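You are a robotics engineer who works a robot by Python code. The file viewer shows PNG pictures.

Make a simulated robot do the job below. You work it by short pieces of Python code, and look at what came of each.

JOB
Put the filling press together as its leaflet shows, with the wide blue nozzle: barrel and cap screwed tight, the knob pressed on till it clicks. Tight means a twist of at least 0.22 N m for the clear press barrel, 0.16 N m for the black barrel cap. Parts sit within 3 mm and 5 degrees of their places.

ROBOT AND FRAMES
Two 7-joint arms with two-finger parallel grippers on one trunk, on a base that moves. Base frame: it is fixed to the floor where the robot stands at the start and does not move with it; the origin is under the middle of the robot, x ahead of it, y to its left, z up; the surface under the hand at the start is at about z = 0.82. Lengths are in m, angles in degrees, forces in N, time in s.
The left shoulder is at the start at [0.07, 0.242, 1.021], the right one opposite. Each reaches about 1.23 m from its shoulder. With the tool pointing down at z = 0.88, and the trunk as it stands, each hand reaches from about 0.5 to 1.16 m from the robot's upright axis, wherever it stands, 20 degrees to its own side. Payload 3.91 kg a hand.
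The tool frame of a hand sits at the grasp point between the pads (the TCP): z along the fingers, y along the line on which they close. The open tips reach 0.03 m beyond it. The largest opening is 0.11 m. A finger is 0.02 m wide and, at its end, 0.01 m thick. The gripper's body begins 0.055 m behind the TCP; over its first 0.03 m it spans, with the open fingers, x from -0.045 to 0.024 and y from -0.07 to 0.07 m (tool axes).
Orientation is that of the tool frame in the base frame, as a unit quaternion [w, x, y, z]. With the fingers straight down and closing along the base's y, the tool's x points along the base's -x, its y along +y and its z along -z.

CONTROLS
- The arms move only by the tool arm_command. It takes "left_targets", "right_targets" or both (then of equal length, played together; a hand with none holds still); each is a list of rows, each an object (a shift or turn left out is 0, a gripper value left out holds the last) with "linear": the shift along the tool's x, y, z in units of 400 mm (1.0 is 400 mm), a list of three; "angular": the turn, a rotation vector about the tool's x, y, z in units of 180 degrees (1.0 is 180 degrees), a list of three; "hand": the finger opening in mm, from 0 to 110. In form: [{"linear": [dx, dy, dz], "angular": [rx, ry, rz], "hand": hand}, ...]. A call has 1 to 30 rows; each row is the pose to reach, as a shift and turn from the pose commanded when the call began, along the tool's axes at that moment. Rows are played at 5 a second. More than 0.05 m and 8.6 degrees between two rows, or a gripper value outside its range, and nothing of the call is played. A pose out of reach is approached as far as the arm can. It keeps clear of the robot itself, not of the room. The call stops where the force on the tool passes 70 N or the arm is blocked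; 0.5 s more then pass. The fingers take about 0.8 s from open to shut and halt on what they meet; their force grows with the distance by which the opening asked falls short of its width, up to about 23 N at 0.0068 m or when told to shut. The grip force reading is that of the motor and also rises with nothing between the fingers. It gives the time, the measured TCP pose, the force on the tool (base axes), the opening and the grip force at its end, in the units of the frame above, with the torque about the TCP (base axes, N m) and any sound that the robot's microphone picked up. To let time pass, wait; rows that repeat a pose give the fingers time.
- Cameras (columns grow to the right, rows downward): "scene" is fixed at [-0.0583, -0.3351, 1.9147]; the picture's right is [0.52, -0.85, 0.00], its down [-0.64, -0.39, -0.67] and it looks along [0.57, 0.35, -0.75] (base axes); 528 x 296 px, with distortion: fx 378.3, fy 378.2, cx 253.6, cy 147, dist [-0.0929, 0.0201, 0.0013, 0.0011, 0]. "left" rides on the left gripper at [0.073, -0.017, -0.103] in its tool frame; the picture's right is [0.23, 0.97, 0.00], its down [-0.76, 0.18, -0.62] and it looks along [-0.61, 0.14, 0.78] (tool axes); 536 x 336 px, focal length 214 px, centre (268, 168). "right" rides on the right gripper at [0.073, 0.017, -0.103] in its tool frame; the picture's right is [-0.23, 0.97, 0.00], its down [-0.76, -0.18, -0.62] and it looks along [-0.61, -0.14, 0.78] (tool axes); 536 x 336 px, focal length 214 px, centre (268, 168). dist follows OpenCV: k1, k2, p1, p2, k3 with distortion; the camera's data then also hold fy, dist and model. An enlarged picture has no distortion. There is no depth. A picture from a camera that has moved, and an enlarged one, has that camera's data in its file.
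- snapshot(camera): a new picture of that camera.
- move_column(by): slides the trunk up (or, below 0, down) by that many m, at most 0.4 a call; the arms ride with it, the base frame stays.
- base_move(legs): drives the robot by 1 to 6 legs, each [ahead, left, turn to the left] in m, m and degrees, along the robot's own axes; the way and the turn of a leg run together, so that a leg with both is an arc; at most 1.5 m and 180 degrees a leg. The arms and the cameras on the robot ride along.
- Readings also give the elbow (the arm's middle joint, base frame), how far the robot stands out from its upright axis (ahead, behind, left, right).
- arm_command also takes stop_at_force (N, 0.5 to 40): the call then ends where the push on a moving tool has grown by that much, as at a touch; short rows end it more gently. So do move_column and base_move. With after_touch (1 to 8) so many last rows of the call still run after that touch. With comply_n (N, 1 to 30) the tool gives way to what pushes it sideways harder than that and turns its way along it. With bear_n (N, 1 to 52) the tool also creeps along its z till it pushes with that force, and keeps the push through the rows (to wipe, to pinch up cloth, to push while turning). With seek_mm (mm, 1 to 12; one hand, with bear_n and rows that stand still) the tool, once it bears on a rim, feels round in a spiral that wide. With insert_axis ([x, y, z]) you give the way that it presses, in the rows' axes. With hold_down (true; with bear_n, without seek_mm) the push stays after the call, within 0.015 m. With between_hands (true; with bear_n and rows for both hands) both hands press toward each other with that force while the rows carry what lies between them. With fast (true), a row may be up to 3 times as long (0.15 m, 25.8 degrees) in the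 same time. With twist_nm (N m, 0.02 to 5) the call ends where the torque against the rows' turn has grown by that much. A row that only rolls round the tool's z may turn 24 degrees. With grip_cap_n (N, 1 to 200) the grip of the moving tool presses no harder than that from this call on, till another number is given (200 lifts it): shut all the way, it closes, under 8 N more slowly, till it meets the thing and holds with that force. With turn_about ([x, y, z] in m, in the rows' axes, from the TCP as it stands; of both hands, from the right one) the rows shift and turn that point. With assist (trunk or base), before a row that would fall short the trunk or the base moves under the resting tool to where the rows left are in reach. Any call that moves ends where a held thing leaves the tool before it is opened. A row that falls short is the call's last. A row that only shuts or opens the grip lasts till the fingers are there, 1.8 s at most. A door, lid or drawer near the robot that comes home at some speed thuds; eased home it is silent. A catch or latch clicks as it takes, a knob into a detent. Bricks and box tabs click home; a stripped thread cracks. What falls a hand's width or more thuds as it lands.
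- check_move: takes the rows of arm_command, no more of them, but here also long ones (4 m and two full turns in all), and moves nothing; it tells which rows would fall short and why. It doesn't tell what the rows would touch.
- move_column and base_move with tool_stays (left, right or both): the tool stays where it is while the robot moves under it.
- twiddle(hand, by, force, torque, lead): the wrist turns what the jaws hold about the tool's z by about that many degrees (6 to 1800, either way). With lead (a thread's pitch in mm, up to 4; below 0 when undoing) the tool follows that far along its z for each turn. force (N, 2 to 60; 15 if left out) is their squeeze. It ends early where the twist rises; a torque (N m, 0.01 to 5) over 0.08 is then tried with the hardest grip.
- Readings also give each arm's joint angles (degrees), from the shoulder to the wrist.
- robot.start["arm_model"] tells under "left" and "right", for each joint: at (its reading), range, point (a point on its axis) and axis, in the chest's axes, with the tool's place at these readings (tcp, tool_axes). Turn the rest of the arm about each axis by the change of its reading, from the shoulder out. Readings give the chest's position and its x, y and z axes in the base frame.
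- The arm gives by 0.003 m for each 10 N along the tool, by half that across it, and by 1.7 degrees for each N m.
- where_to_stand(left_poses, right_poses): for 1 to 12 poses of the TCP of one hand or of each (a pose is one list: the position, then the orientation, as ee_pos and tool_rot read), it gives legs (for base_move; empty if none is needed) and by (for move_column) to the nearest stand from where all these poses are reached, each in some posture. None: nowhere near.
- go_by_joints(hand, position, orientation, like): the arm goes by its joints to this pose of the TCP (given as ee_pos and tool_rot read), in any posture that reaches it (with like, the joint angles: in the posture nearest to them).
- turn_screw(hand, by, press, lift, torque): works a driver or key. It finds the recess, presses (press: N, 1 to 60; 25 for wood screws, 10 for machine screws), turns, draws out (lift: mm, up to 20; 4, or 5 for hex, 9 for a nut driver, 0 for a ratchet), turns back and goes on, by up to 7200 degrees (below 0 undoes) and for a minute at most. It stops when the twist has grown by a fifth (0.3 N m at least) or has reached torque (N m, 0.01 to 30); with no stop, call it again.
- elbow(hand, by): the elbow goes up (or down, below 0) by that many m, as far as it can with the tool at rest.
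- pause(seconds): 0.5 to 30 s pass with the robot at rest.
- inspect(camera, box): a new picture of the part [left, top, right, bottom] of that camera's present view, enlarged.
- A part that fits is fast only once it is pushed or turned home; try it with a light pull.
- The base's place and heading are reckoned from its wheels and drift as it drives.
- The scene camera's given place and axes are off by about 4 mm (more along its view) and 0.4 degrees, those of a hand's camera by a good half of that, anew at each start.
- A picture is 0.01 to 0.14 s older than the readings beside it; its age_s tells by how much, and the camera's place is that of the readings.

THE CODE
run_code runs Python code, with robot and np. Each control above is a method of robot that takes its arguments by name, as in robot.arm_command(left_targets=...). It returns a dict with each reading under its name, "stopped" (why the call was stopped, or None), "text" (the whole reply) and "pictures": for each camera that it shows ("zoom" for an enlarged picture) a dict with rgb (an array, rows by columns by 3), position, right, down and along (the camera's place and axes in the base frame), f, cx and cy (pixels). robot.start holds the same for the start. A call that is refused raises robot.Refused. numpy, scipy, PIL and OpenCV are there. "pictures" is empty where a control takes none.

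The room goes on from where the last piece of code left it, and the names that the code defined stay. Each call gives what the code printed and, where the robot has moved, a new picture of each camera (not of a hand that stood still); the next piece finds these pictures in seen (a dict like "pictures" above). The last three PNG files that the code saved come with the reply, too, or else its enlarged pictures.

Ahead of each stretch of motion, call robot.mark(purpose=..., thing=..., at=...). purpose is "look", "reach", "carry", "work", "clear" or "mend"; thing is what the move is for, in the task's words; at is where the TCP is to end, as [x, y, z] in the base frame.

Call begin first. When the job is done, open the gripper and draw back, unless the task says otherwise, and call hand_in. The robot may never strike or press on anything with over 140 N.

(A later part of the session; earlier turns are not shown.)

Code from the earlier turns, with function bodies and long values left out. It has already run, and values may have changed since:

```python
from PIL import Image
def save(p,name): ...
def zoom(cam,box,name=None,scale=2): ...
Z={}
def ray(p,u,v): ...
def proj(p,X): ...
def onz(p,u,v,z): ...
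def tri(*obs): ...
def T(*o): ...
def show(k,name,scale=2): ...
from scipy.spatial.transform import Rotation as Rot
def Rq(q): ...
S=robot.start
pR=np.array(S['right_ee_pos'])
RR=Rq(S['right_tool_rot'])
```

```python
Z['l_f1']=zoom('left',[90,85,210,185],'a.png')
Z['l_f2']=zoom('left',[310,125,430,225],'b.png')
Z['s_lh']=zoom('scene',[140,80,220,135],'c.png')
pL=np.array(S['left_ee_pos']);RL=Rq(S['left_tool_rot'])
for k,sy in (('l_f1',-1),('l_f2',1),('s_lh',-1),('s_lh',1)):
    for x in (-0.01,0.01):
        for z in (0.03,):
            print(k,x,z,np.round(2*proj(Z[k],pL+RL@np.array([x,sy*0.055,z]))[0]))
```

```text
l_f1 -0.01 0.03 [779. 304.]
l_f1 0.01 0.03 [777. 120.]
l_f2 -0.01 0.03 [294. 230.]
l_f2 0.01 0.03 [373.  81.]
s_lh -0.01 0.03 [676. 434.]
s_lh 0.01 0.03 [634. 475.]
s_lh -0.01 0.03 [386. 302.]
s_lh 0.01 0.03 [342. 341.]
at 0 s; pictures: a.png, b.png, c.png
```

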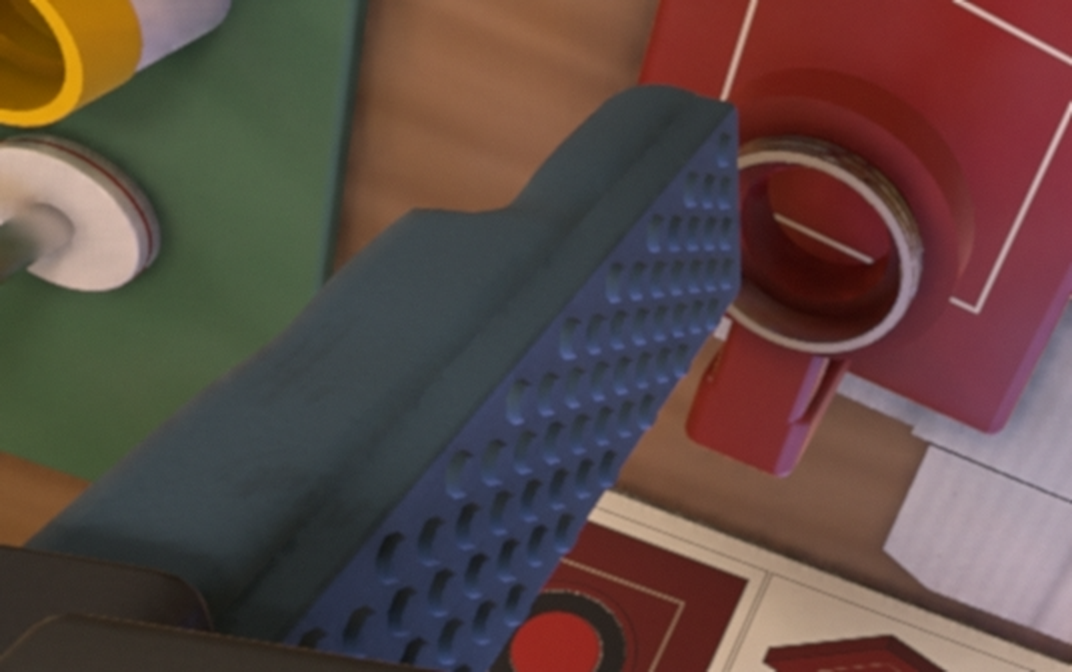

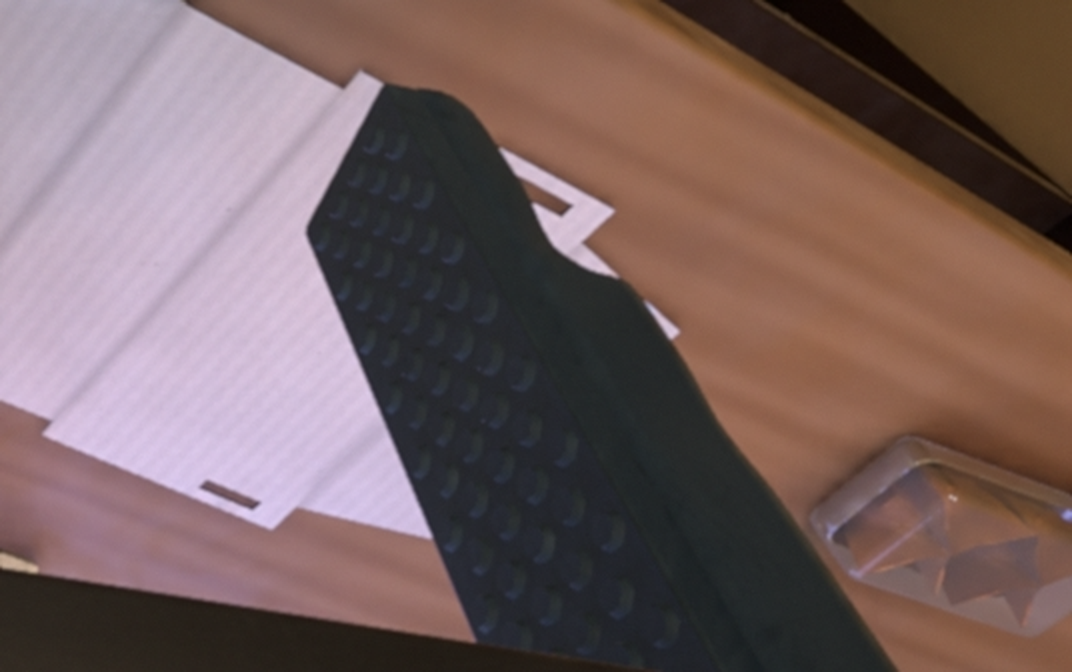

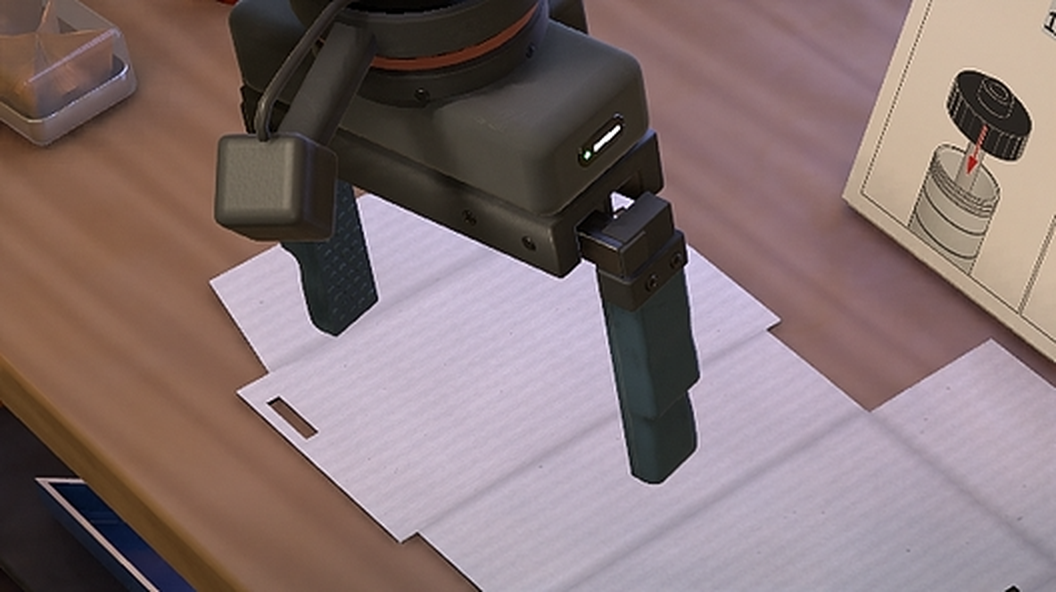

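```python
from scipy.optimize import least_squares
CAM={'s':np.zeros(6),'r':np.zeros(6),'l':np.zeros(6)}
def corr(p,e):
    B=np.c_[p['right'],p['down'],p['along']]
    U,_,Vt=np.linalg.svd(B);B=U@Vt
    B2=B@Rot.from_rotvec(e[3:]).as_matrix()
    q=dict(p);q['position']=np.array(p['position'])+B@e[:3];q['right'],q['down'],q['along']=B2.T
    return q
def C(k): return corr(Z[k],CAM[k[0]])
OBS={
'blue':[('s_blue',703,301),('r_mat',240,592),('r_f1',935,107)],
'cap':[('s_blue',316,140),('r_mat',513,542),('l_pl',148,383)],
'barrel':[('s_blue',137,277),('r_mat',488,305)],
'knob':[('s_bar',606,499),('r_mat',211,126)],
'yellow':[('s_pl',287,367),('r_mat',846,263),('l_pl',426,189)],
'disc':[('s_pl',513,341),('r_mat',707,447),('l_pl',500,367)],
'sq1':[('s_stand',466,487),('l_stand',434,147)],
'sq2':[('s_stand',297,329),('l_stand',688,283)],
'sq3':[('s_stand',503,197),('l_stand',595,482)],
'sq4':[('s_stand',672,347),('r_stand',500,344)],
'c1':[('s_lh',779,321),('l_f2',44,433)],
'c2':[('s_lh',210,281),('l_f2',679,331)],
'c3':[('s_lh',237,392),('l_f2',614,211)],
'c4':[('s_lh',401,542),('l_f2',361,70)],
'c5':[('s_stand',777,258),('r_stand',394,574)],
'c6':[('s_stand',130,291),('l_stand',889,296)],
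}
FING=[('r_f1','R',1,-1,647,88),('r_f1','R',-1,-1,725,234),('r_f2','R',1,1,265,85),('r_f2','R',-1,1,264,260),
('s_rh','R',1,-1,631,512),('s_rh','R',1,1,305,368),('s_rh','R',-1,1,333,330),
('l_f1','L',1,-1,737,106),('l_f1','L',-1,-1,741,287),('l_f2','L',1,1,384,84),('l_f2','L',-1,1,307,231),
('s_lh','L',1,-1,633,474),('s_lh','L',1,1,337,336),('s_lh','L',-1,1,378,299)]
HP={'R':(pR,RR),'L':(pL,RL)}
LEVEL=[['sq1','sq2','sq3','sq4'],['c1','c2','c3','c4','c5','c6'],['blue','yellow']]
def BA(verbose=True):
    names=list(OBS)
    X0=np.concatenate([tri(*[(Z[k],u/2,v/2) for k,u,v in OBS[n]])[0] for n in names])
    def res(x):
        cam={'s':x[0:6],'r':x[6:12],'l':x[12:18]};w,tz,ho=x[18:21];P=dict(zip(names,x[21:].reshape(-1,3)))
        cc={}
        def g(k):
            if k not in cc: cc[k]=corr(Z[k],cam[k[0]])
            return cc[k]
        r=[]
        for n in names:
            for k,u,v in OBS[n]:
                r+=list((2*proj(g(k),P[n])[0]-[u,v])/2.0)
        for k,h,sx,sy,u,v in FING:
            p,R=HP[h]; r+=list((2*proj(g(k),p+R@np.array([sx*w,sy*ho,tz]))[0]-[u,v])/(2.0 if k[0]=='s' else 3))
        for L in LEVEL:
            zs=np.array([P[n][2] for n in L]); r+=list((zs-zs.mean())/0.0007)
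        r+=list(cam['s']/np.r_[.003,.003,.006,[np.radians(.3)]*3])
        for c in 'rl': r+=list(cam[c]/np.r_[.002,.002,.004,[np.radians(.2)]*3])
        r+=[(w-0.0095)/0.001,(tz-0.03)/0.001,(ho-0.055)/0.0005]
        return np.array(r)
    s=least_squares(res,np.r_[np.zeros(18),0.0095,0.03,0.055,X0],x_scale=0.001,loss='soft_l1')
    x=s.x
    CAM.update({'s':x[0:6],'r':x[6:12],'l':x[12:18]})
    P=dict(zip(names,x[21:].reshape(-1,3)))
    cov=np.linalg.inv(s.jac.T@s.jac);sd=np.sqrt(np.diag(cov))
    if verbose:
        for c in CAM: print(c,np.round(CAM[c][:3]*1000,1),np.round(np.degrees(CAM[c][3:]),2))
        print(x[18:21],'rms',np.sqrt(np.mean(s.fun**2)),'max',np.abs(s.fun).max())
        for i,n in enumerate(names): print(n,np.round(P[n],4),np.round(sd[21+3*i:24+3*i]*1000,1))
    return P
P=BA()
def T(*o): 
    X,e=tri(*[(C(k),u/2,v/2) for k,u,v in o]); return np.round(X,4),np.round(e,4)
print('ring',T(('s_stand',473,171),('l_stand',457,433)))
print('mat corner',T(('s_pl',27,507),('r_mat',968,50),('l_stand',102,80)))
```

```text
s [-0.5  0.4  8.8] [ 0.09  0.02 -0.22]
r [ 1.1 -1.2  1. ] [ 0.05 -0.11  0.14]
l [0.2 0.4 5.3] [ 0.14  0.29 -0.05]
[0.00946432 0.02950645 0.0555491 ] rms 0.3780274369266684 max 1.4704090395454656
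blue [ 0.7414 -0.2178  0.8899] [1.1 0.7 1.7]
cap [ 0.7646 -0.0972  0.854 ] [1.1 0.8 1.8]
barrel [ 0.6388 -0.0935  0.931 ] [1.2 0.6 2.4]
knob [ 0.5786 -0.1745  0.8569] [1.  0.7 2. ]
yellow [0.6649 0.0302 0.8903] [0.8 0.6 1.5]
disc [ 0.7442 -0.0062  0.8419] [1.1 0.7 1.8]
sq1 [0.6126 0.1945 0.838 ] [0.9 0.7 1.6]
sq2 [0.6362 0.2746 0.8384] [1.  0.8 1.7]
sq3 [0.7162 0.251  0.8383] [1.1 0.8 1.7]
sq4 [0.692  0.1708 0.8382] [1.  1.  1.7]
c1 [0.8489 0.4682 0.8219] [2.  1.5 2.2]
c2 [0.7474 0.6778 0.8219] [1.7 2.3 2.2]
c3 [0.7043 0.625  0.8218] [1.6 2.  2.2]
c4 [0.6738 0.5163 0.8219] [1.4 1.5 2.2]
c5 [0.7527 0.1699 0.8219] [1.4 1.2 2.2]
c6 [0.6318 0.3396 0.8218] [1.1 1.  2.1]
ring (array([0.6642, 0.2227, 0.9152]), array([0.0006, 0.0006]))
mat corner (array([0.6215, 0.0933, 0.8262]), array([0.0014, 0.0002, 0.0013]))
at 0 s; pictures: none, as the robot has not moved
```

```python
import cv2
from scipy.ndimage import map_coordinates, gaussian_filter
def circ(c,r,n=120,a0=0,a1=360,R=np.eye(3)):
    t=np.radians(np.linspace(a0,a1,n)); return np.array(c)+r*np.c_[np.cos(t),np.sin(t),0*t]@R.T
def overlay(k,circles,name,scale=2,pts=[]):
    p=C(k); im=cv2.resize(np.asarray(p['rgb']).astype('uint8'),None,fx=scale,fy=scale,interpolation=cv2.INTER_CUBIC)
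    for cr in circles:
        c,r=cr[:2]
        for u,v in proj(p,circ(c,r,60,R=cr[2] if len(cr)>2 else np.eye(3)))*scale: cv2.circle(im,(int(u),int(v)),1,(0,255,255),-1)
    for X in pts:
        u,v=proj(p,X)[0]*scale; cv2.drawMarker(im,(int(u),int(v)),(255,0,255),cv2.MARKER_CROSS,10,1)
    Image.fromarray(im).save(name)
def rad(k,c,*uv):
    return [round(float(np.linalg.norm(onz(C(k),u/2,v/2,c[2])[:2]-c[:2])),4) for u,v in uv]
def zfor(k,c,r,u,v):
    # height at which the pixel's ray first meets the upright cylinder
    o,d=ray(C(k),u/2,v/2); a=d[:2]@d[:2]; e=o[:2]-c[:2]; b=2*e@d[:2]; cc=e@e-r*r
    D=max(b*b-4*a*cc,0); t=(-b-np.sqrt(D))/(2*a); return round(float(o[2]+t*d[2]),4)
ring=np.array([0.6642,0.2227,0.9152])
print('blue',rad('s_blue',P['blue'],(621,296),(784,308),(703,237),(703,366)),'in',rad('s_blue',P['blue'],(636,296),(770,308)))
print(' collar bottom',zfor('s_blue',P['blue'],0.022,690,411),'sleeve bottom',zfor('s_blue',P['blue'],0.022,665,487))
print('barrel',rad('r_mat',P['barrel'],(406,308),(570,300),(488,216),(488,392)),'in',rad('r_mat',P['barrel'],(412,308),(564,300)))
b0=P['barrel'].copy();b0[2]=0.842
print(' collar',rad('s_bar',b0,(335,220),(541,235)), zfor('s_bar',b0,0.030,438,311),zfor('s_bar',b0,0.030,436,342))
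c0=P['cap'].copy();c0[2]=0.845
print('cap',rad('s_blue',c0,(209,155),(415,163)),'boss',rad('s_blue',P['cap'],(274,140),(358,142)),'hole',rad('s_blue',P['cap'],(294,140),(339,140)),zfor('s_blue',c0,0.0305,311,238),zfor('s_blue',c0,0.0305,309,268))
print('disc',rad('s_pl',P['disc'],(441,341),(586,341)),'rod',rad('s_pl',P['disc'],(495,338),(532,341)),zfor('s_pl',P['disc'],0.0225,512,415))
print('rod top',zfor('l_pl',P['disc'],0,165,582),zfor('s_pl',P['disc'],0.0,545,96))
print('knob',rad('r_mat',P['knob'],(156,122),(268,124)))
print('ring',rad('s_stand',ring,(388,172),(559,170),(473,108),(473,234)),'in',rad('s_stand',ring,(397,172),(550,170)))
r0=ring.copy();r0[2]=0.903
print(' holder',rad('s_stand',r0,(363,195),(588,195)),zfor('s_stand',ring,0.025,474,252),zfor('s_stand',ring,0.0335,474,277),zfor('s_stand',ring,0.0335,476,317))
print('post top', [np.round(onz(C('s_stand'),u/2,v/2,0.903),3) for u,v in[(637,57),(692,97),(638,131),(585,90)]])
print('plate', [np.round(onz(C('s_stand'),u/2,v/2,0.837),3) for u,v in[(455,572),(814,320),(202,332)]])
print('leaflet foot',[np.round(onz(C('s_leaf'),u/2,v/2,0.82),3) for u,v in[(299,335),(608,573)]])
print('table edge',[np.round(onz(C('s_all'),u/2,v/2,0.82),3) for u,v in[(75,142),(535,590),(380,90),(780,400)]])
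```

```text
blue [0.0219, 0.0218, 0.0216, 0.0219] in [0.0178, 0.0181]
 collar bottom 0.8691 sleeve bottom 0.8323
barrel [0.0252, 0.0257, 0.0249, 0.0269] in [0.0233, 0.0238]
 collar [0.0289, 0.0307] 0.8506 0.8347
cap [0.03, 0.0296] boss [0.0123, 0.0119] hole [0.0065, 0.0065] 0.8472 0.833
disc [0.0219, 0.0224] rod [0.0055, 0.0059] 0.8343
rod top 0.9557 0.9545
knob [0.0193, 0.0196]
ring [0.0252, 0.0262, 0.0266, 0.0246] in [0.0225, 0.0235]
 holder [0.0338, 0.0345] 0.9075 0.9059 0.8876
post top [array([0.74 , 0.213, 0.903]), array([0.735, 0.189, 0.903]), array([0.714, 0.196, 0.903]), array([0.72 , 0.219, 0.903])]
plate [array([0.584, 0.179, 0.837]), array([0.725, 0.139, 0.837]), array([0.62 , 0.3  , 0.837])]
leaflet foot [array([0.925, 0.491, 0.82 ]), array([0.812, 0.086, 0.82 ])]
table edge [array([0.764, 1.083, 0.82 ]), array([ 0.435, -0.088,  0.82 ]), array([1.194, 0.702, 0.82 ]), array([ 0.873, -0.241,  0.82 ])]
at 0 s; pictures: none, as the robot has not moved
```

```python
from scipy.spatial.transform import Slerp
from scipy.interpolate import CubicSpline, PchipInterpolator
last=robot.start
CMD={'right':(pR.copy(),RR.copy()),'left':(pL.copy(),RL.copy())}
GR={'right':110,'left':110}
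def meas(h,r=None):
    r=r or last; return np.array(r[h+'_ee_pos']),Rq(r[h+'_tool_rot'])
RD=np.diag([-1.,1,-1])
def Ryaw(a): return Rot.from_euler('z',a,degrees=True).as_matrix()@RD
def row(h,p,R,g=None):
    p0,R0=CMD[h]
    d={'linear':[float(x) for x in R0.T@(np.array(p)-p0)/0.4],'angular':[float(x) for x in Rot.from_matrix(R0.T@R).as_rotvec()/np.pi]}
    if g is not None: d['hand']=float(g)
    return d
def blend(pts,rad=0.04):
    pts=[np.array(p,float) for p in pts]; out=[pts[0]]
    for i in range(1,len(pts)-1):
        a,b,c=pts[i-1:i+2]; la,lc=np.linalg.norm(a-b),np.linalg.norm(c-b)
        rr=rad[i-1] if hasattr(rad,'__len__') else rad
        A=b+(a-b)/la*min(rr,la*(1 if i==1 else .5)); Cc=b+(c-b)/lc*min(rr,lc*(1 if i==len(pts)-2 else .5))
        for t in np.linspace(0,1,20): out.append((1-t)**2*A+2*t*(1-t)*b+t*t*Cc)
    out.append(pts[-1]); out=np.array(out)
    s=np.r_[0,np.cumsum(np.linalg.norm(np.diff(out,axis=0),axis=1)+1e-9)]
    return out,s
def ease(n,k=0.3):
    t=(np.arange(n)+0.5)/n; v=np.minimum(1,np.minimum(t,1-t)/k); v=np.sin(v*np.pi/2); return np.cumsum(v)/v.sum()
def path(h,pts,R1,n,g=None,rad=0.04,rot=(0,1),gspan=(0,0.8)):
    p0,R0=CMD[h]; out,s=blend([p0]+list(pts),rad); rows=[]
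    rv=Rot.from_matrix(R0.T@R1).as_rotvec()
    for e in ease(n):
        p=np.array([np.interp(e*s[-1],s,out[:,i]) for i in range(3)])
        a=np.clip((e-rot[0])/(rot[1]-rot[0]),0,1)
        gg=None if g is None else GR[h]+(g-GR[h])*np.clip((e-gspan[0])/(gspan[1]-gspan[0]),0,1)
        rows.append(row(h,p,R0@Rot.from_rotvec(rv*a).as_matrix(),gg))
    return rows
def brief(r,hs=('right','left')):
    print('t',r['time_s'],'stopped:',r['stopped'])
    for h in hs:
        p,R=meas(h,r); print(h,p,'z-axis',np.round(R[:,2],4),'yaw',round(np.degrees(np.arctan2(-R[1,0],-R[0,0])),1),'F',r[h+'_ft_force'],'T',r[h+'_wrist_torque'],'w',r[h+'_width'],'g',r[h+'_gripper_force'],'\n   J',r[h+'_joint angles'],'elbow',r[h+'_elbow'])
    for l in r['text'].split('\n'):
        if not l.startswith(('left_','right_','time_s','trunk','robot x','stands','chest axes')): print('  |',l)
def go(right=None,left=None,quiet=False,**kw):
    global last
    a={}
    if right: a['right_targets']=right
    if left: a['left_targets']=left
    r=robot.arm_command(**a,**kw); last=r
    for h,rows in (('right',right),('left',left)):
        if not rows: continue
        for w in rows:
            if 'hand' in w: GR[h]=w['hand']
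        if r['stopped'] or any(k in kw for k in('bear_n','comply_n')): CMD[h]=meas(h,r)
        else:
            p0,R0=CMD[h]; w=rows[-1]
            CMD[h]=(p0+R0@np.array(w.get('linear',[0,0,0]))*0.4,R0@Rot.from_rotvec(np.array(w.get('angular',[0,0,0]))*np.pi).as_matrix())
    if not quiet: brief(r)
    return r
U=np.array([0.958,-0.286,0]);V=np.array([0.286,0.958,0])
el=np.radians(32);az=np.radians(-82)
zL=np.array([np.cos(el)*np.cos(az),np.cos(el)*np.sin(az),-np.sin(el)])
xL=np.array([np.sin(el)*np.cos(az),np.sin(el)*np.sin(az),np.cos(el)])
RLh=np.c_[xL,np.cross(zL,xL),zL]
contact=np.array([ring[0],ring[1],0.838])-0.018*U+0.046*V
pLh=contact-0.03*zL+0.0095*xL
print(contact,pLh,np.degrees(np.linalg.norm(Rot.from_matrix(RL.T@RLh).as_rotvec())))
rowsL=path('left',[pLh+[0,0.01,0.09],pLh+[0,0,0.012]],RLh,20,g=0,rot=(0,0.85))
rowsR=path('right',[[0.7414,-0.2178,1.0],[0.7414,-0.2178,0.945]],Ryaw(0),20,g=66)
print(robot.check_move(left_targets=rowsL,right_targets=rowsR)['text'])
# seat depth in the ring: far inner wall bottom
for uv in [(478,139),(480,152)]:
    o,d=ray(C('s_stand'),uv[0]/2,uv[1]/2)
    print([(z,round(float(np.linalg.norm((o+d*(z-o[2])/d[2])[:2]-ring[:2])),4)) for z in (0.906,0.903,0.9)])
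im=np.asarray(Z['s_stand']['rgb']).astype(float)[40:170,170:310]
Image.fromarray((255*(im/255)**0.6).astype('uint8')).resize((980,910),Image.LANCZOS).save('a.png')
```

```text
[0.660112 0.271916 0.838   ] [0.65727187 0.29212461 0.86195403] 109.92395240129134
every row is in reach
[(0.906, 0.0223), (0.903, 0.025), (0.9, 0.0278)]
[(0.906, 0.0169), (0.903, 0.0197), (0.9, 0.0224)]
at 0 s; pictures: scene, a.png
```

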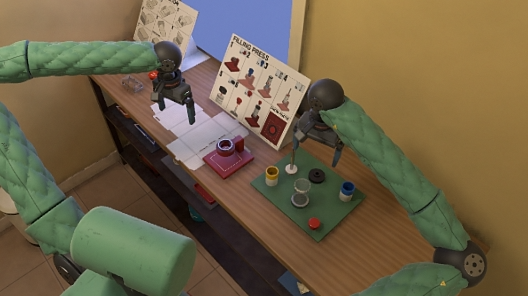

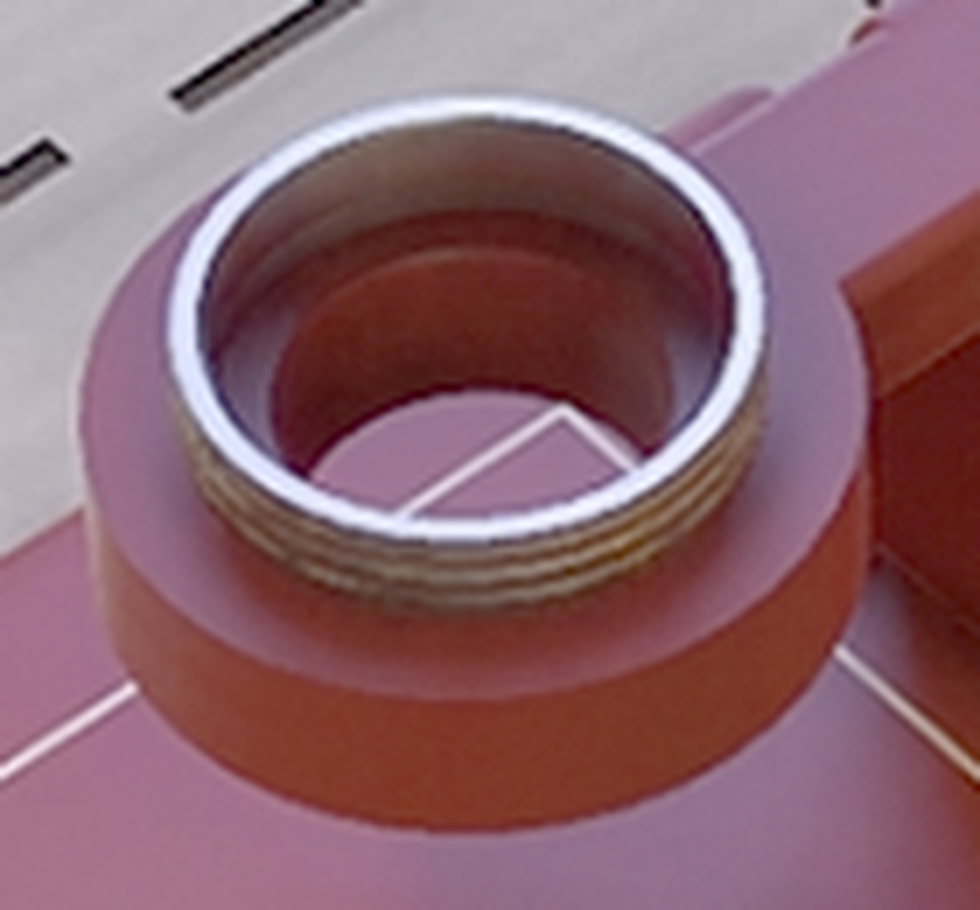

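```python
robot.mark(purpose="reach",thing="red press stand (base plate)",at=[float(x) for x in pLh])
rowsL=path('left',[pLh+[-0.005,0.04,0.08],pLh+[0,0,0.008]],RLh,24,g=0,rot=(0,0.92))
r=go(left=rowsL)
Z['s_stand2']=zoom('scene',[180,110,265,180],'a.png')
Z['l_hold']=zoom('left',[0,0,536,336],'b.png')
```

```text
t 6.0 stopped: None
right [ 0.6288 -0.1192  1.1264] z-axis [-0.002 -0.002 -1.   ] yaw -0.0 F [-0.3, 0.0, -0.5] T [0.01, -0.02, 0.0] w 0.1099 g 0.1 
   J [98.0, 38.7, -64.2, 112.8, -71.1, 115.3, -100.3] elbow [0.5053, -0.5529, 1.1005]
left [0.657  0.2923 0.8709] z-axis [ 0.1218 -0.838  -0.5319] yaw 98.1 F [0.0, -0.2, -0.8] T [-0.02, 0.03, -0.03] w 0.0 g 18.2 
   J [-48.4, 111.0, 35.8, 118.8, 157.5, -37.6, 99.6] elbow [0.2508, 0.7397, 1.1388]
  | left joints allow a turn about the tool's z of: [280.0, -70.0]
  | chest position: [0.0104, 0.0009, 1.0198]
at 6 s; pictures: scene, left, a.png, b.png
```

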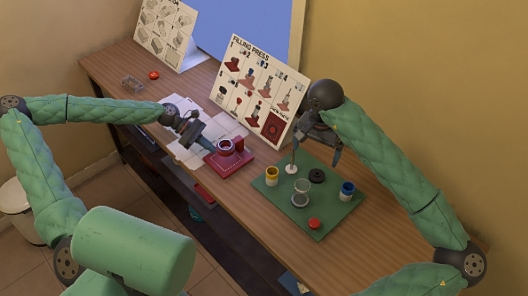

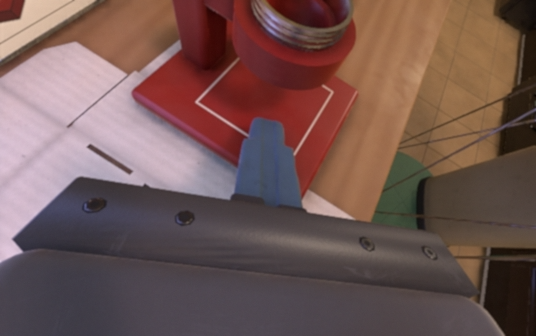

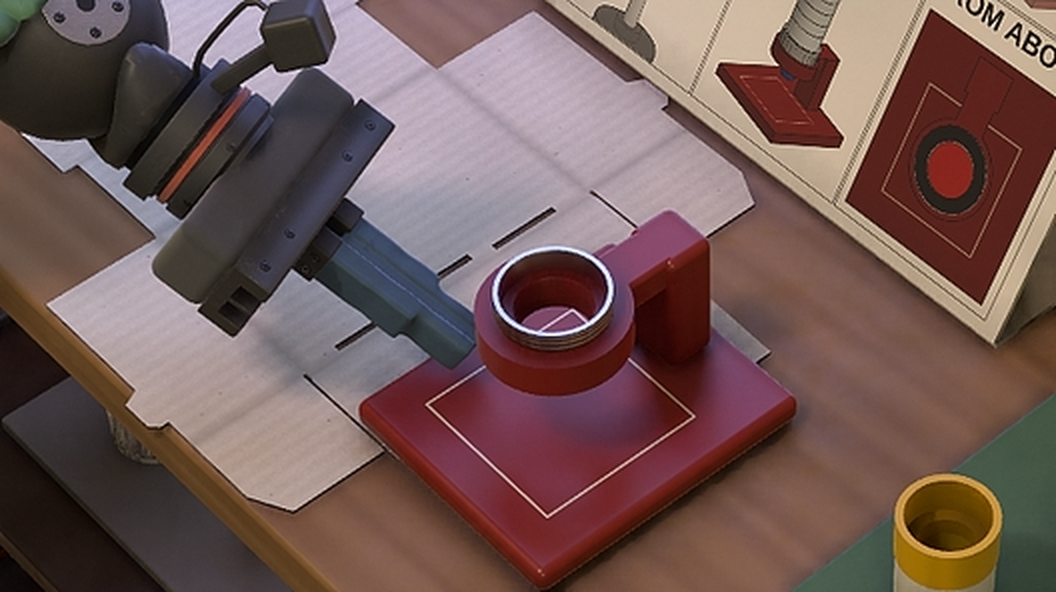

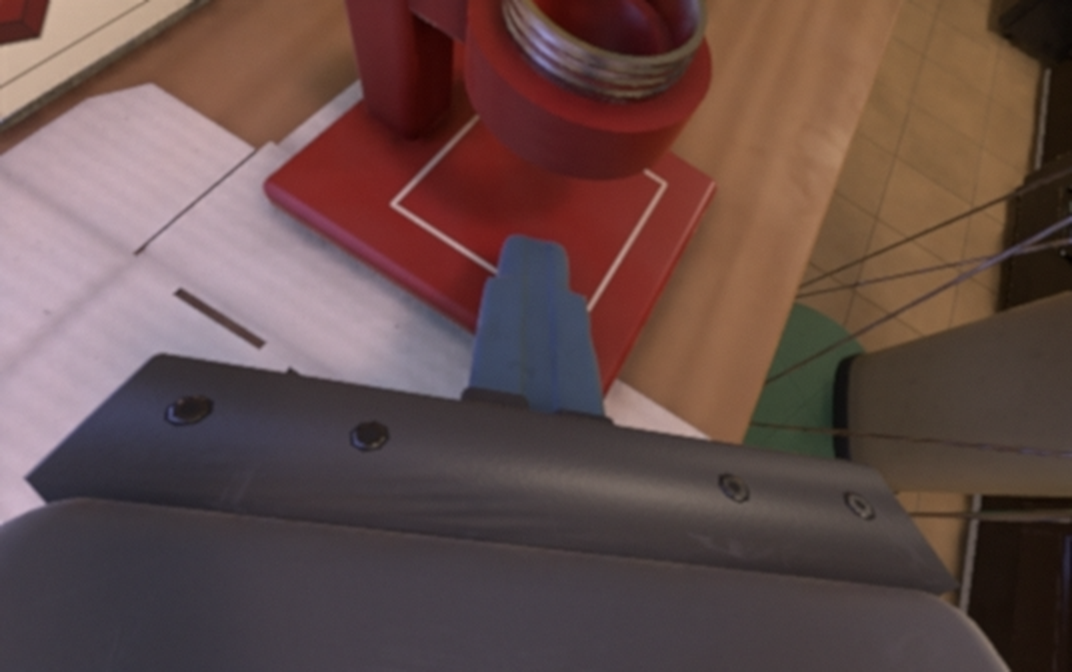

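```python
Z['l_hold2']=zoom('left',[170,0,370,125],'b.png')
robot.mark(purpose="work",thing="hold the press stand down",at=[float(x) for x in pLh])
p0,R0=CMD['left']
ax=[float(x) for x in R0.T@np.array([0,0,-1.])]
rows=[row('left',p0+[0,0,-min(0.006,0.003*(i+1))],R0) for i in range(10)]
try:
    r=go(left=rows,bear_n=20,insert_axis=ax,hold_down=True)
    Z['l_hold3']=zoom('left',[170,0,370,125],'c.png')
except robot.Refused as e: print('refused',e)
```

```text
t 8.2 stopped: None
right [ 0.6286 -0.1211  1.1276] z-axis [-0.002 -0.002 -1.   ] yaw -0.0 F [0.9, -1.2, -1.0] T [0.0, 0.03, -0.03] w 0.1099 g 0.1 
   J [98.0, 38.7, -64.3, 112.7, -71.2, 115.2, -100.3] elbow [0.5058, -0.5539, 1.0989]
left [0.657  0.2938 0.8623] z-axis [ 0.1226 -0.8444 -0.5215] yaw 97.6 F [0.5, -0.9, 20.0] T [-0.43, -0.06, -0.01] w 0.0 g 17.9 
   J [-50.4, 110.7, 36.6, 118.3, 158.5, -37.1, 97.5] elbow [0.254, 0.7404, 1.1336]
  | left joints allow a turn about the tool's z of: [280.0, -80.0]
  | chest position: [0.0083, 0.001, 1.0201]
at 8 s; pictures: scene, left, b.png, c.png
```

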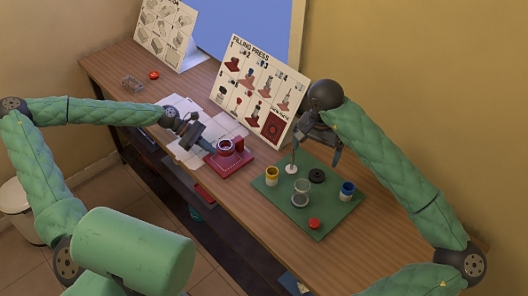

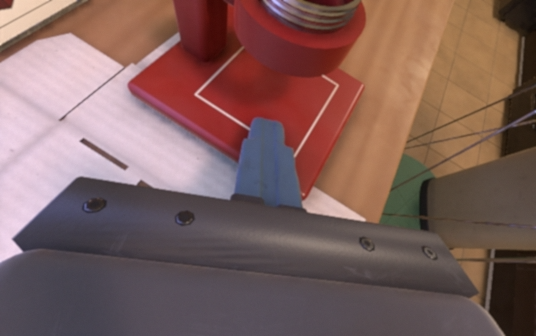

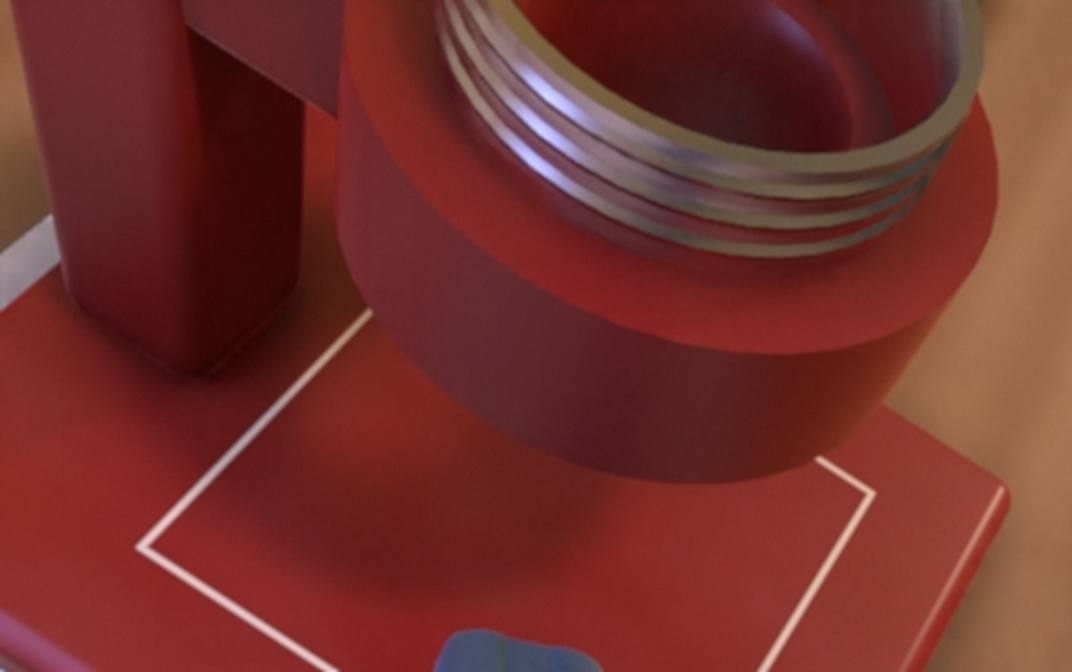

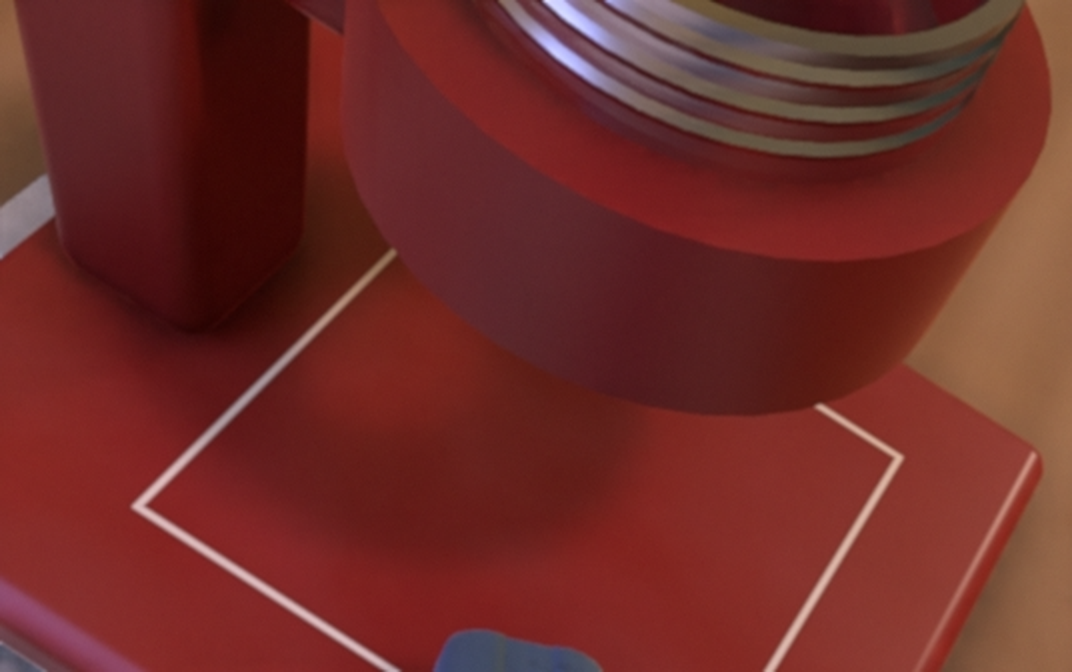

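```python
OBS['sq1'].append(('l_hold2',872,494));OBS['sq3'].append(('l_hold2',143,547))
P=BA()
b=P['blue']
robot.mark(purpose="reach",thing="wide blue nozzle",at=[float(b[0]),float(b[1]),0.912])
r=go(right=path('right',[[b[0],b[1],1.01],[b[0],b[1],0.94]],Ryaw(0),12,g=64,rad=0.07))
Z['r_n1']=zoom('right',[170,30,370,155],'a.png')
Z['s_n1']=zoom('scene',[310,155,385,210],'b.png')
Z['r_n1w']=zoom('right',[0,0,536,336],'c.png')
```

```text
s [-0.1  1.   9. ] [ 0.09  0.   -0.21]
r [ 1.  -1.9  2.2] [ 0.01 -0.09  0.16]
l [-0.  -0.4  6.6] [ 0.08  0.4  -0.04]
[0.00942554 0.03031958 0.05533081] rms 0.433398331727186 max 1.9985485525916629
blue [ 0.7421 -0.2179  0.888 ] [1.  0.7 1.3]
cap [ 0.7659 -0.097   0.8514] [0.9 0.8 1.2]
barrel [ 0.6393 -0.0935  0.9294] [1.2 0.6 2.2]
knob [ 0.5791 -0.1745  0.8551] [0.9 0.7 1.8]
yellow [0.6658 0.0306 0.8882] [0.6 0.6 1. ]
disc [ 0.7453 -0.0058  0.8395] [0.8 0.7 1.2]
sq1 [0.6135 0.1953 0.8352] [0.4 0.6 0.7]
sq2 [0.6371 0.2753 0.8359] [0.7 0.8 1.1]
sq3 [0.7178 0.2518 0.8356] [0.4 0.6 0.8]
sq4 [0.693  0.1717 0.8356] [0.8 0.9 1.1]
c1 [0.8501 0.4694 0.8198] [1.8 1.4 1.9]
c2 [0.7483 0.6796 0.8198] [1.5 2.1 1.9]
c3 [0.7052 0.6265 0.8197] [1.4 1.9 1.9]
c4 [0.6745 0.5176 0.8198] [1.2 1.4 1.9]
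c5 [0.7537 0.1705 0.8197] [1.2 1.1 1.8]
c6 [0.6325 0.3404 0.8197] [1.  0.9 1.7]
t 11.6 stopped: None
right [ 0.74   -0.2182  0.9413] z-axis [-0.     0.002 -1.   ] yaw 0.1 F [0.6, 0.2, -0.6] T [0.0, 0.02, -0.01] w 0.0642 g 0.1 
   J [97.1, 49.1, -86.3, 107.9, -83.0, 96.9, -120.7] elbow [0.4474, -0.6263, 1.0685]
left [0.6569 0.2937 0.8623] z-axis [ 0.1208 -0.8456 -0.5199] yaw 97.5 F [0.6, 0.1, 20.2] T [-0.44, -0.08, 0.0] w 0.0 g 18.8 
   J [-50.5, 110.7, 36.6, 118.3, 158.5, -37.2, 97.4] elbow [0.2505, 0.7402, 1.1308]
  | right joints allow a turn about the tool's z of: [290.0, -50.0]
  | chest position: [0.0064, 0.001, 1.0204]
at 12 s; pictures: scene, right, a.png, b.png, c.png
```

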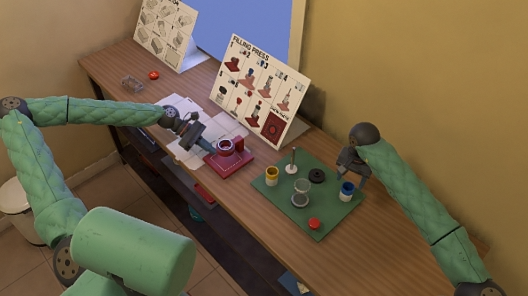

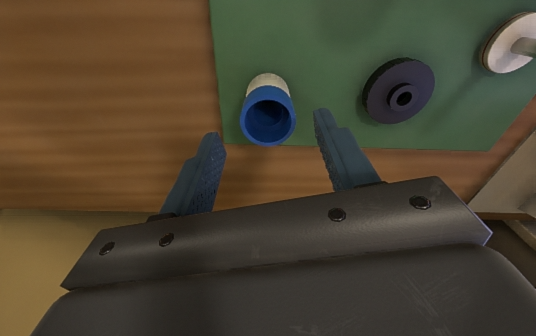

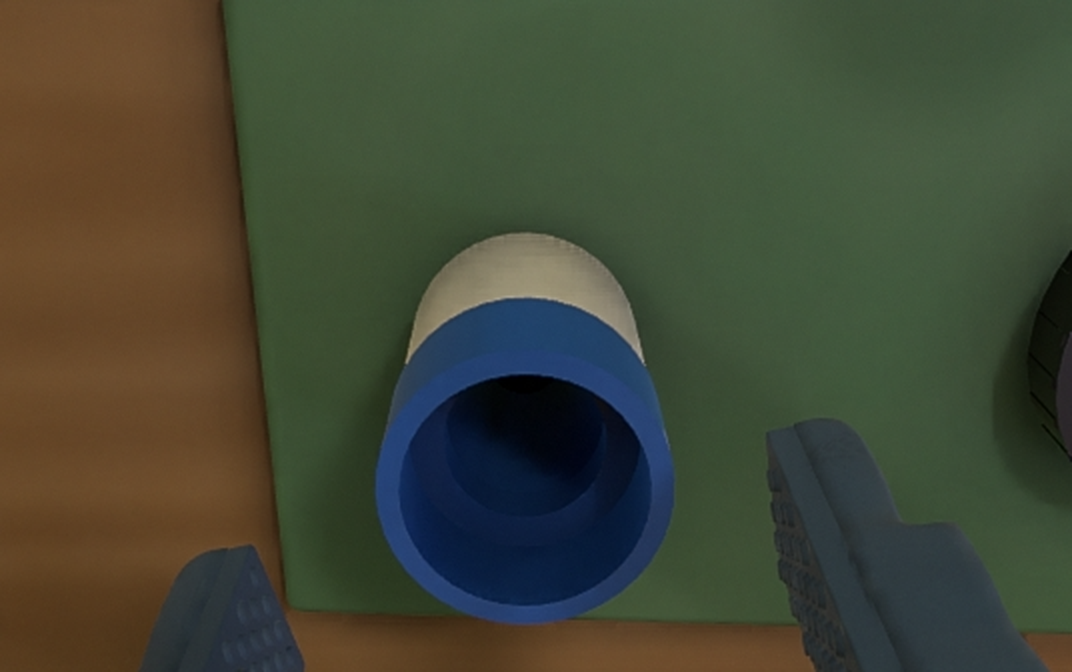

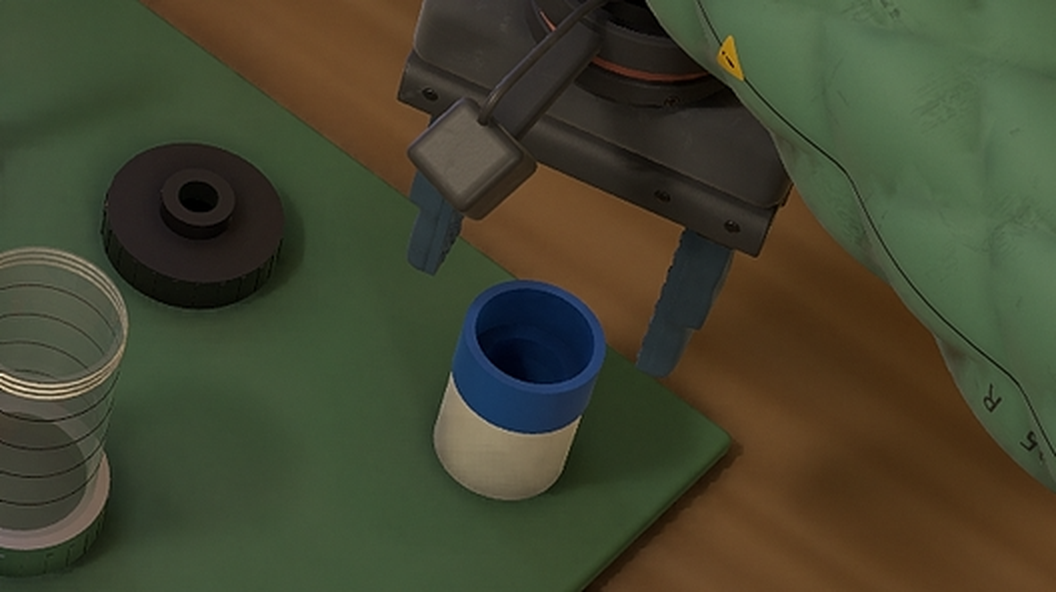

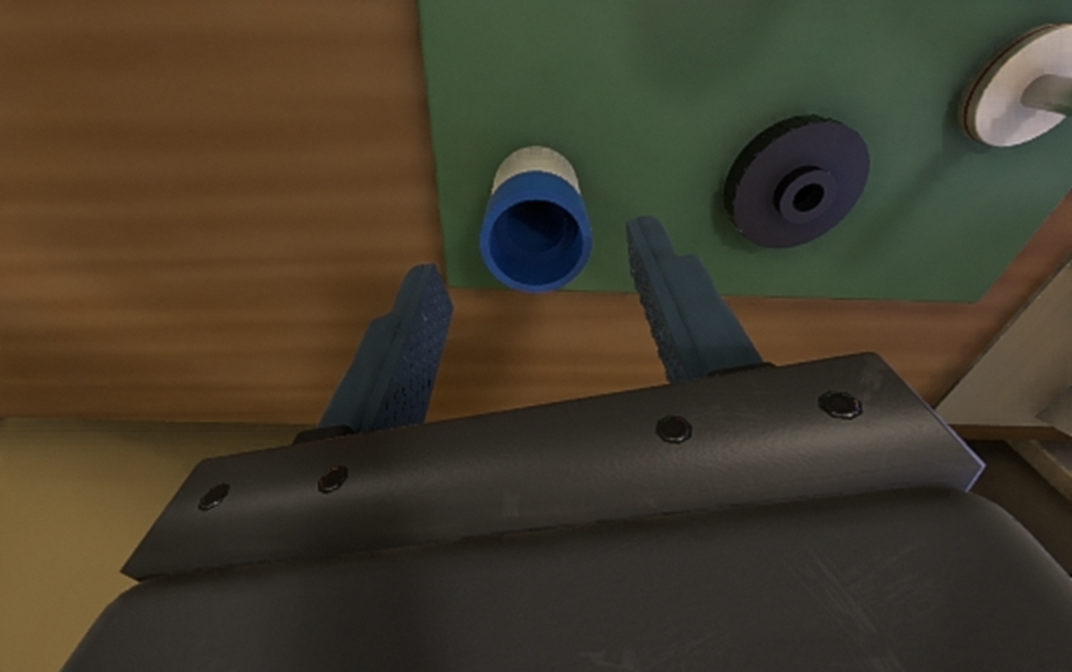

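```python
def edges(k,c,r,a0=0,a1=360,search=4,n=72,R=np.eye(3),sign=0,chan=None,minv=2.0):
    p=C(k); im=np.asarray(p['rgb']).astype(float); im=255*(im/255)**0.7
    im=gaussian_filter(im,(0.7,0.7,0)); H,W=im.shape[:2]
    if chan is not None: im=(im@np.array(chan,float))[:,:,None]
    uv=proj(p,circ(c,r,n,a0,a1,R)); uv2=proj(p,circ(c,r,n,a0+0.5,a1+0.5,R)); uo=proj(p,circ(c,r*1.02,n,a0,a1,R))
    t=uv2-uv; t/=np.linalg.norm(t,axis=1)[:,None]; nr=np.c_[t[:,1],-t[:,0]]; nr*=np.sign(np.sum(nr*(uo-uv),1))[:,None]
    s=np.arange(-search,search+.01,0.1); out=[]
    for q,m,tt in zip(uv,nr,t):
        if not(search+2<q[0]<W-search-2 and search+2<q[1]<H-search-2): continue
        def samp(off):
            return np.mean([[map_coordinates(im[:,:,ch],[q[1]+(s+off)*m[1]+j*tt[1]-.5,q[0]+(s+off)*m[0]+j*tt[0]-.5],order=1) for ch in range(im.shape[2])] for j in(-1,0,1)],0)
        d=samp(0.6)-samp(-0.6)
        g=np.linalg.norm(d,axis=0) if sign==0 else sign*d.mean(0)
        i=np.argmax(g)
        if 2<i<len(s)-3 and g[i]>minv: out.append(q+s[i]*m)
    return np.array(out).reshape(-1,2)
def cres(p,pts,c,r,nz=np.array([0,0,1.])):
    d=p['along']+np.outer((pts[:,0]-p['cx'])/p['f'],p['right'])+np.outer((pts[:,1]-p['cy'])/p['f'],p['down'])
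    X=p['position']+d*(((c-p['position'])@nz)/(d@nz))[:,None]
    e=X-c; e/=np.linalg.norm(e,axis=1)[:,None]; Y=c+r*e
    a=proj(p,Y); t=proj(p,Y+1e-5*np.cross(nz,e))-a; t/=np.linalg.norm(t,axis=1)[:,None]
    return (pts-a)[:,0]*t[:,1]-(pts-a)[:,1]*t[:,0]
def fitc(E,c,r,fix_r=False,fix_z=False):
    def un(x): return np.array([x[0],x[1],c[2] if fix_z else x[2]]),(r if fix_r else x[3])
    cs={k:C(k) for k,_ in E}
    def f(x):
        cc,rr=un(x); return np.r_[np.concatenate([cres(cs[k],e,cc,rr) for k,e in E]),(x[2]-c[2])*10,(x[3]-r)*10]
    s=least_squares(f,np.r_[c,r],x_scale=.001,loss='cauchy',f_scale=0.4); cc,rr=un(s.x)
    return np.round(cc,5),round(float(rr),5),round(float(np.median(np.abs(s.fun))),2),[len(e) for _,e in E]
def drawE(items,name):
    tiles=[]
    for k,e in items:
        im=np.asarray(Z[k]['rgb']).astype('uint8'); c=(e.min(0)+e.max(0))/2; h=max((e.max(0)-e.min(0)).max()*0.65,15); sc=340/(2*h)
        M=np.array([[sc,0,170-sc*(c[0]-.5)-.5],[0,sc,170-sc*(c[1]-.5)-.5]]); t=cv2.warpAffine(im,M,(340,340),flags=cv2.INTER_CUBIC)
        t=(255*(t/255)**0.7).astype('uint8')
        for q in e: cv2.circle(t,tuple(int(round(x)) for x in (q-c)*sc+169.5),1,(255,255,0),-1)
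        cv2.putText(t,k,(3,14),0,0.5,(255,255,255)); tiles.append(t)
    while len(tiles)%3: tiles.append(np.zeros_like(tiles[0]))
    Image.fromarray(np.vstack([np.hstack(tiles[i:i+3]) for i in range(0,len(tiles),3)])).save(name)
Z['r_n1c']=zoom('right',[345,0,536,135])
Z['s_pl2']=zoom('scene',[255,138,330,188],'b.png')
CIRC={}
def addc(n,c,r,ks,search=3,**kw):
    E=[]
    for k in ks:
        e=edges(k,c,r,search=search,**kw); c1,r1,_,_=fitc([(k,e)],c,r,fix_z=True)
        e=edges(k,c1,r1,search=1.5,**kw); E.append((k,e))
    old=CIRC[n]['E'] if n in CIRC else []
    E=[x for x in old if x[0] not in ks]+E
    f=fitc(E,c,r); print(n,f); CIRC[n]={'c':f[0],'r':f[1],'E':E}; return E
A=addc('blue_in',P['blue'],0.018,['r_n1','s_blue','r_f1'],sign=1)
A+=addc('cap_hole',P['cap'],0.0065,['r_n1c','s_blue','r_mat','l_pl'],sign=1)
A+=addc('yel_in',P['yellow'],0.018,['s_pl','r_mat','l_pl'],sign=1)
drawE(A,'a.png')
```

```text
blue_in (array([ 0.74125, -0.21797,  0.8892 ]), 0.01822, 0.28, [72, 72, 72])
cap_hole (array([ 0.76607, -0.09711,  0.85136]), 0.00648, 0.34, [72, 72, 72, 72])
yel_in (array([0.66625, 0.03041, 0.88841]), 0.01822, 0.24, [72, 72, 72])
at 12 s; pictures: b.png, a.png
```

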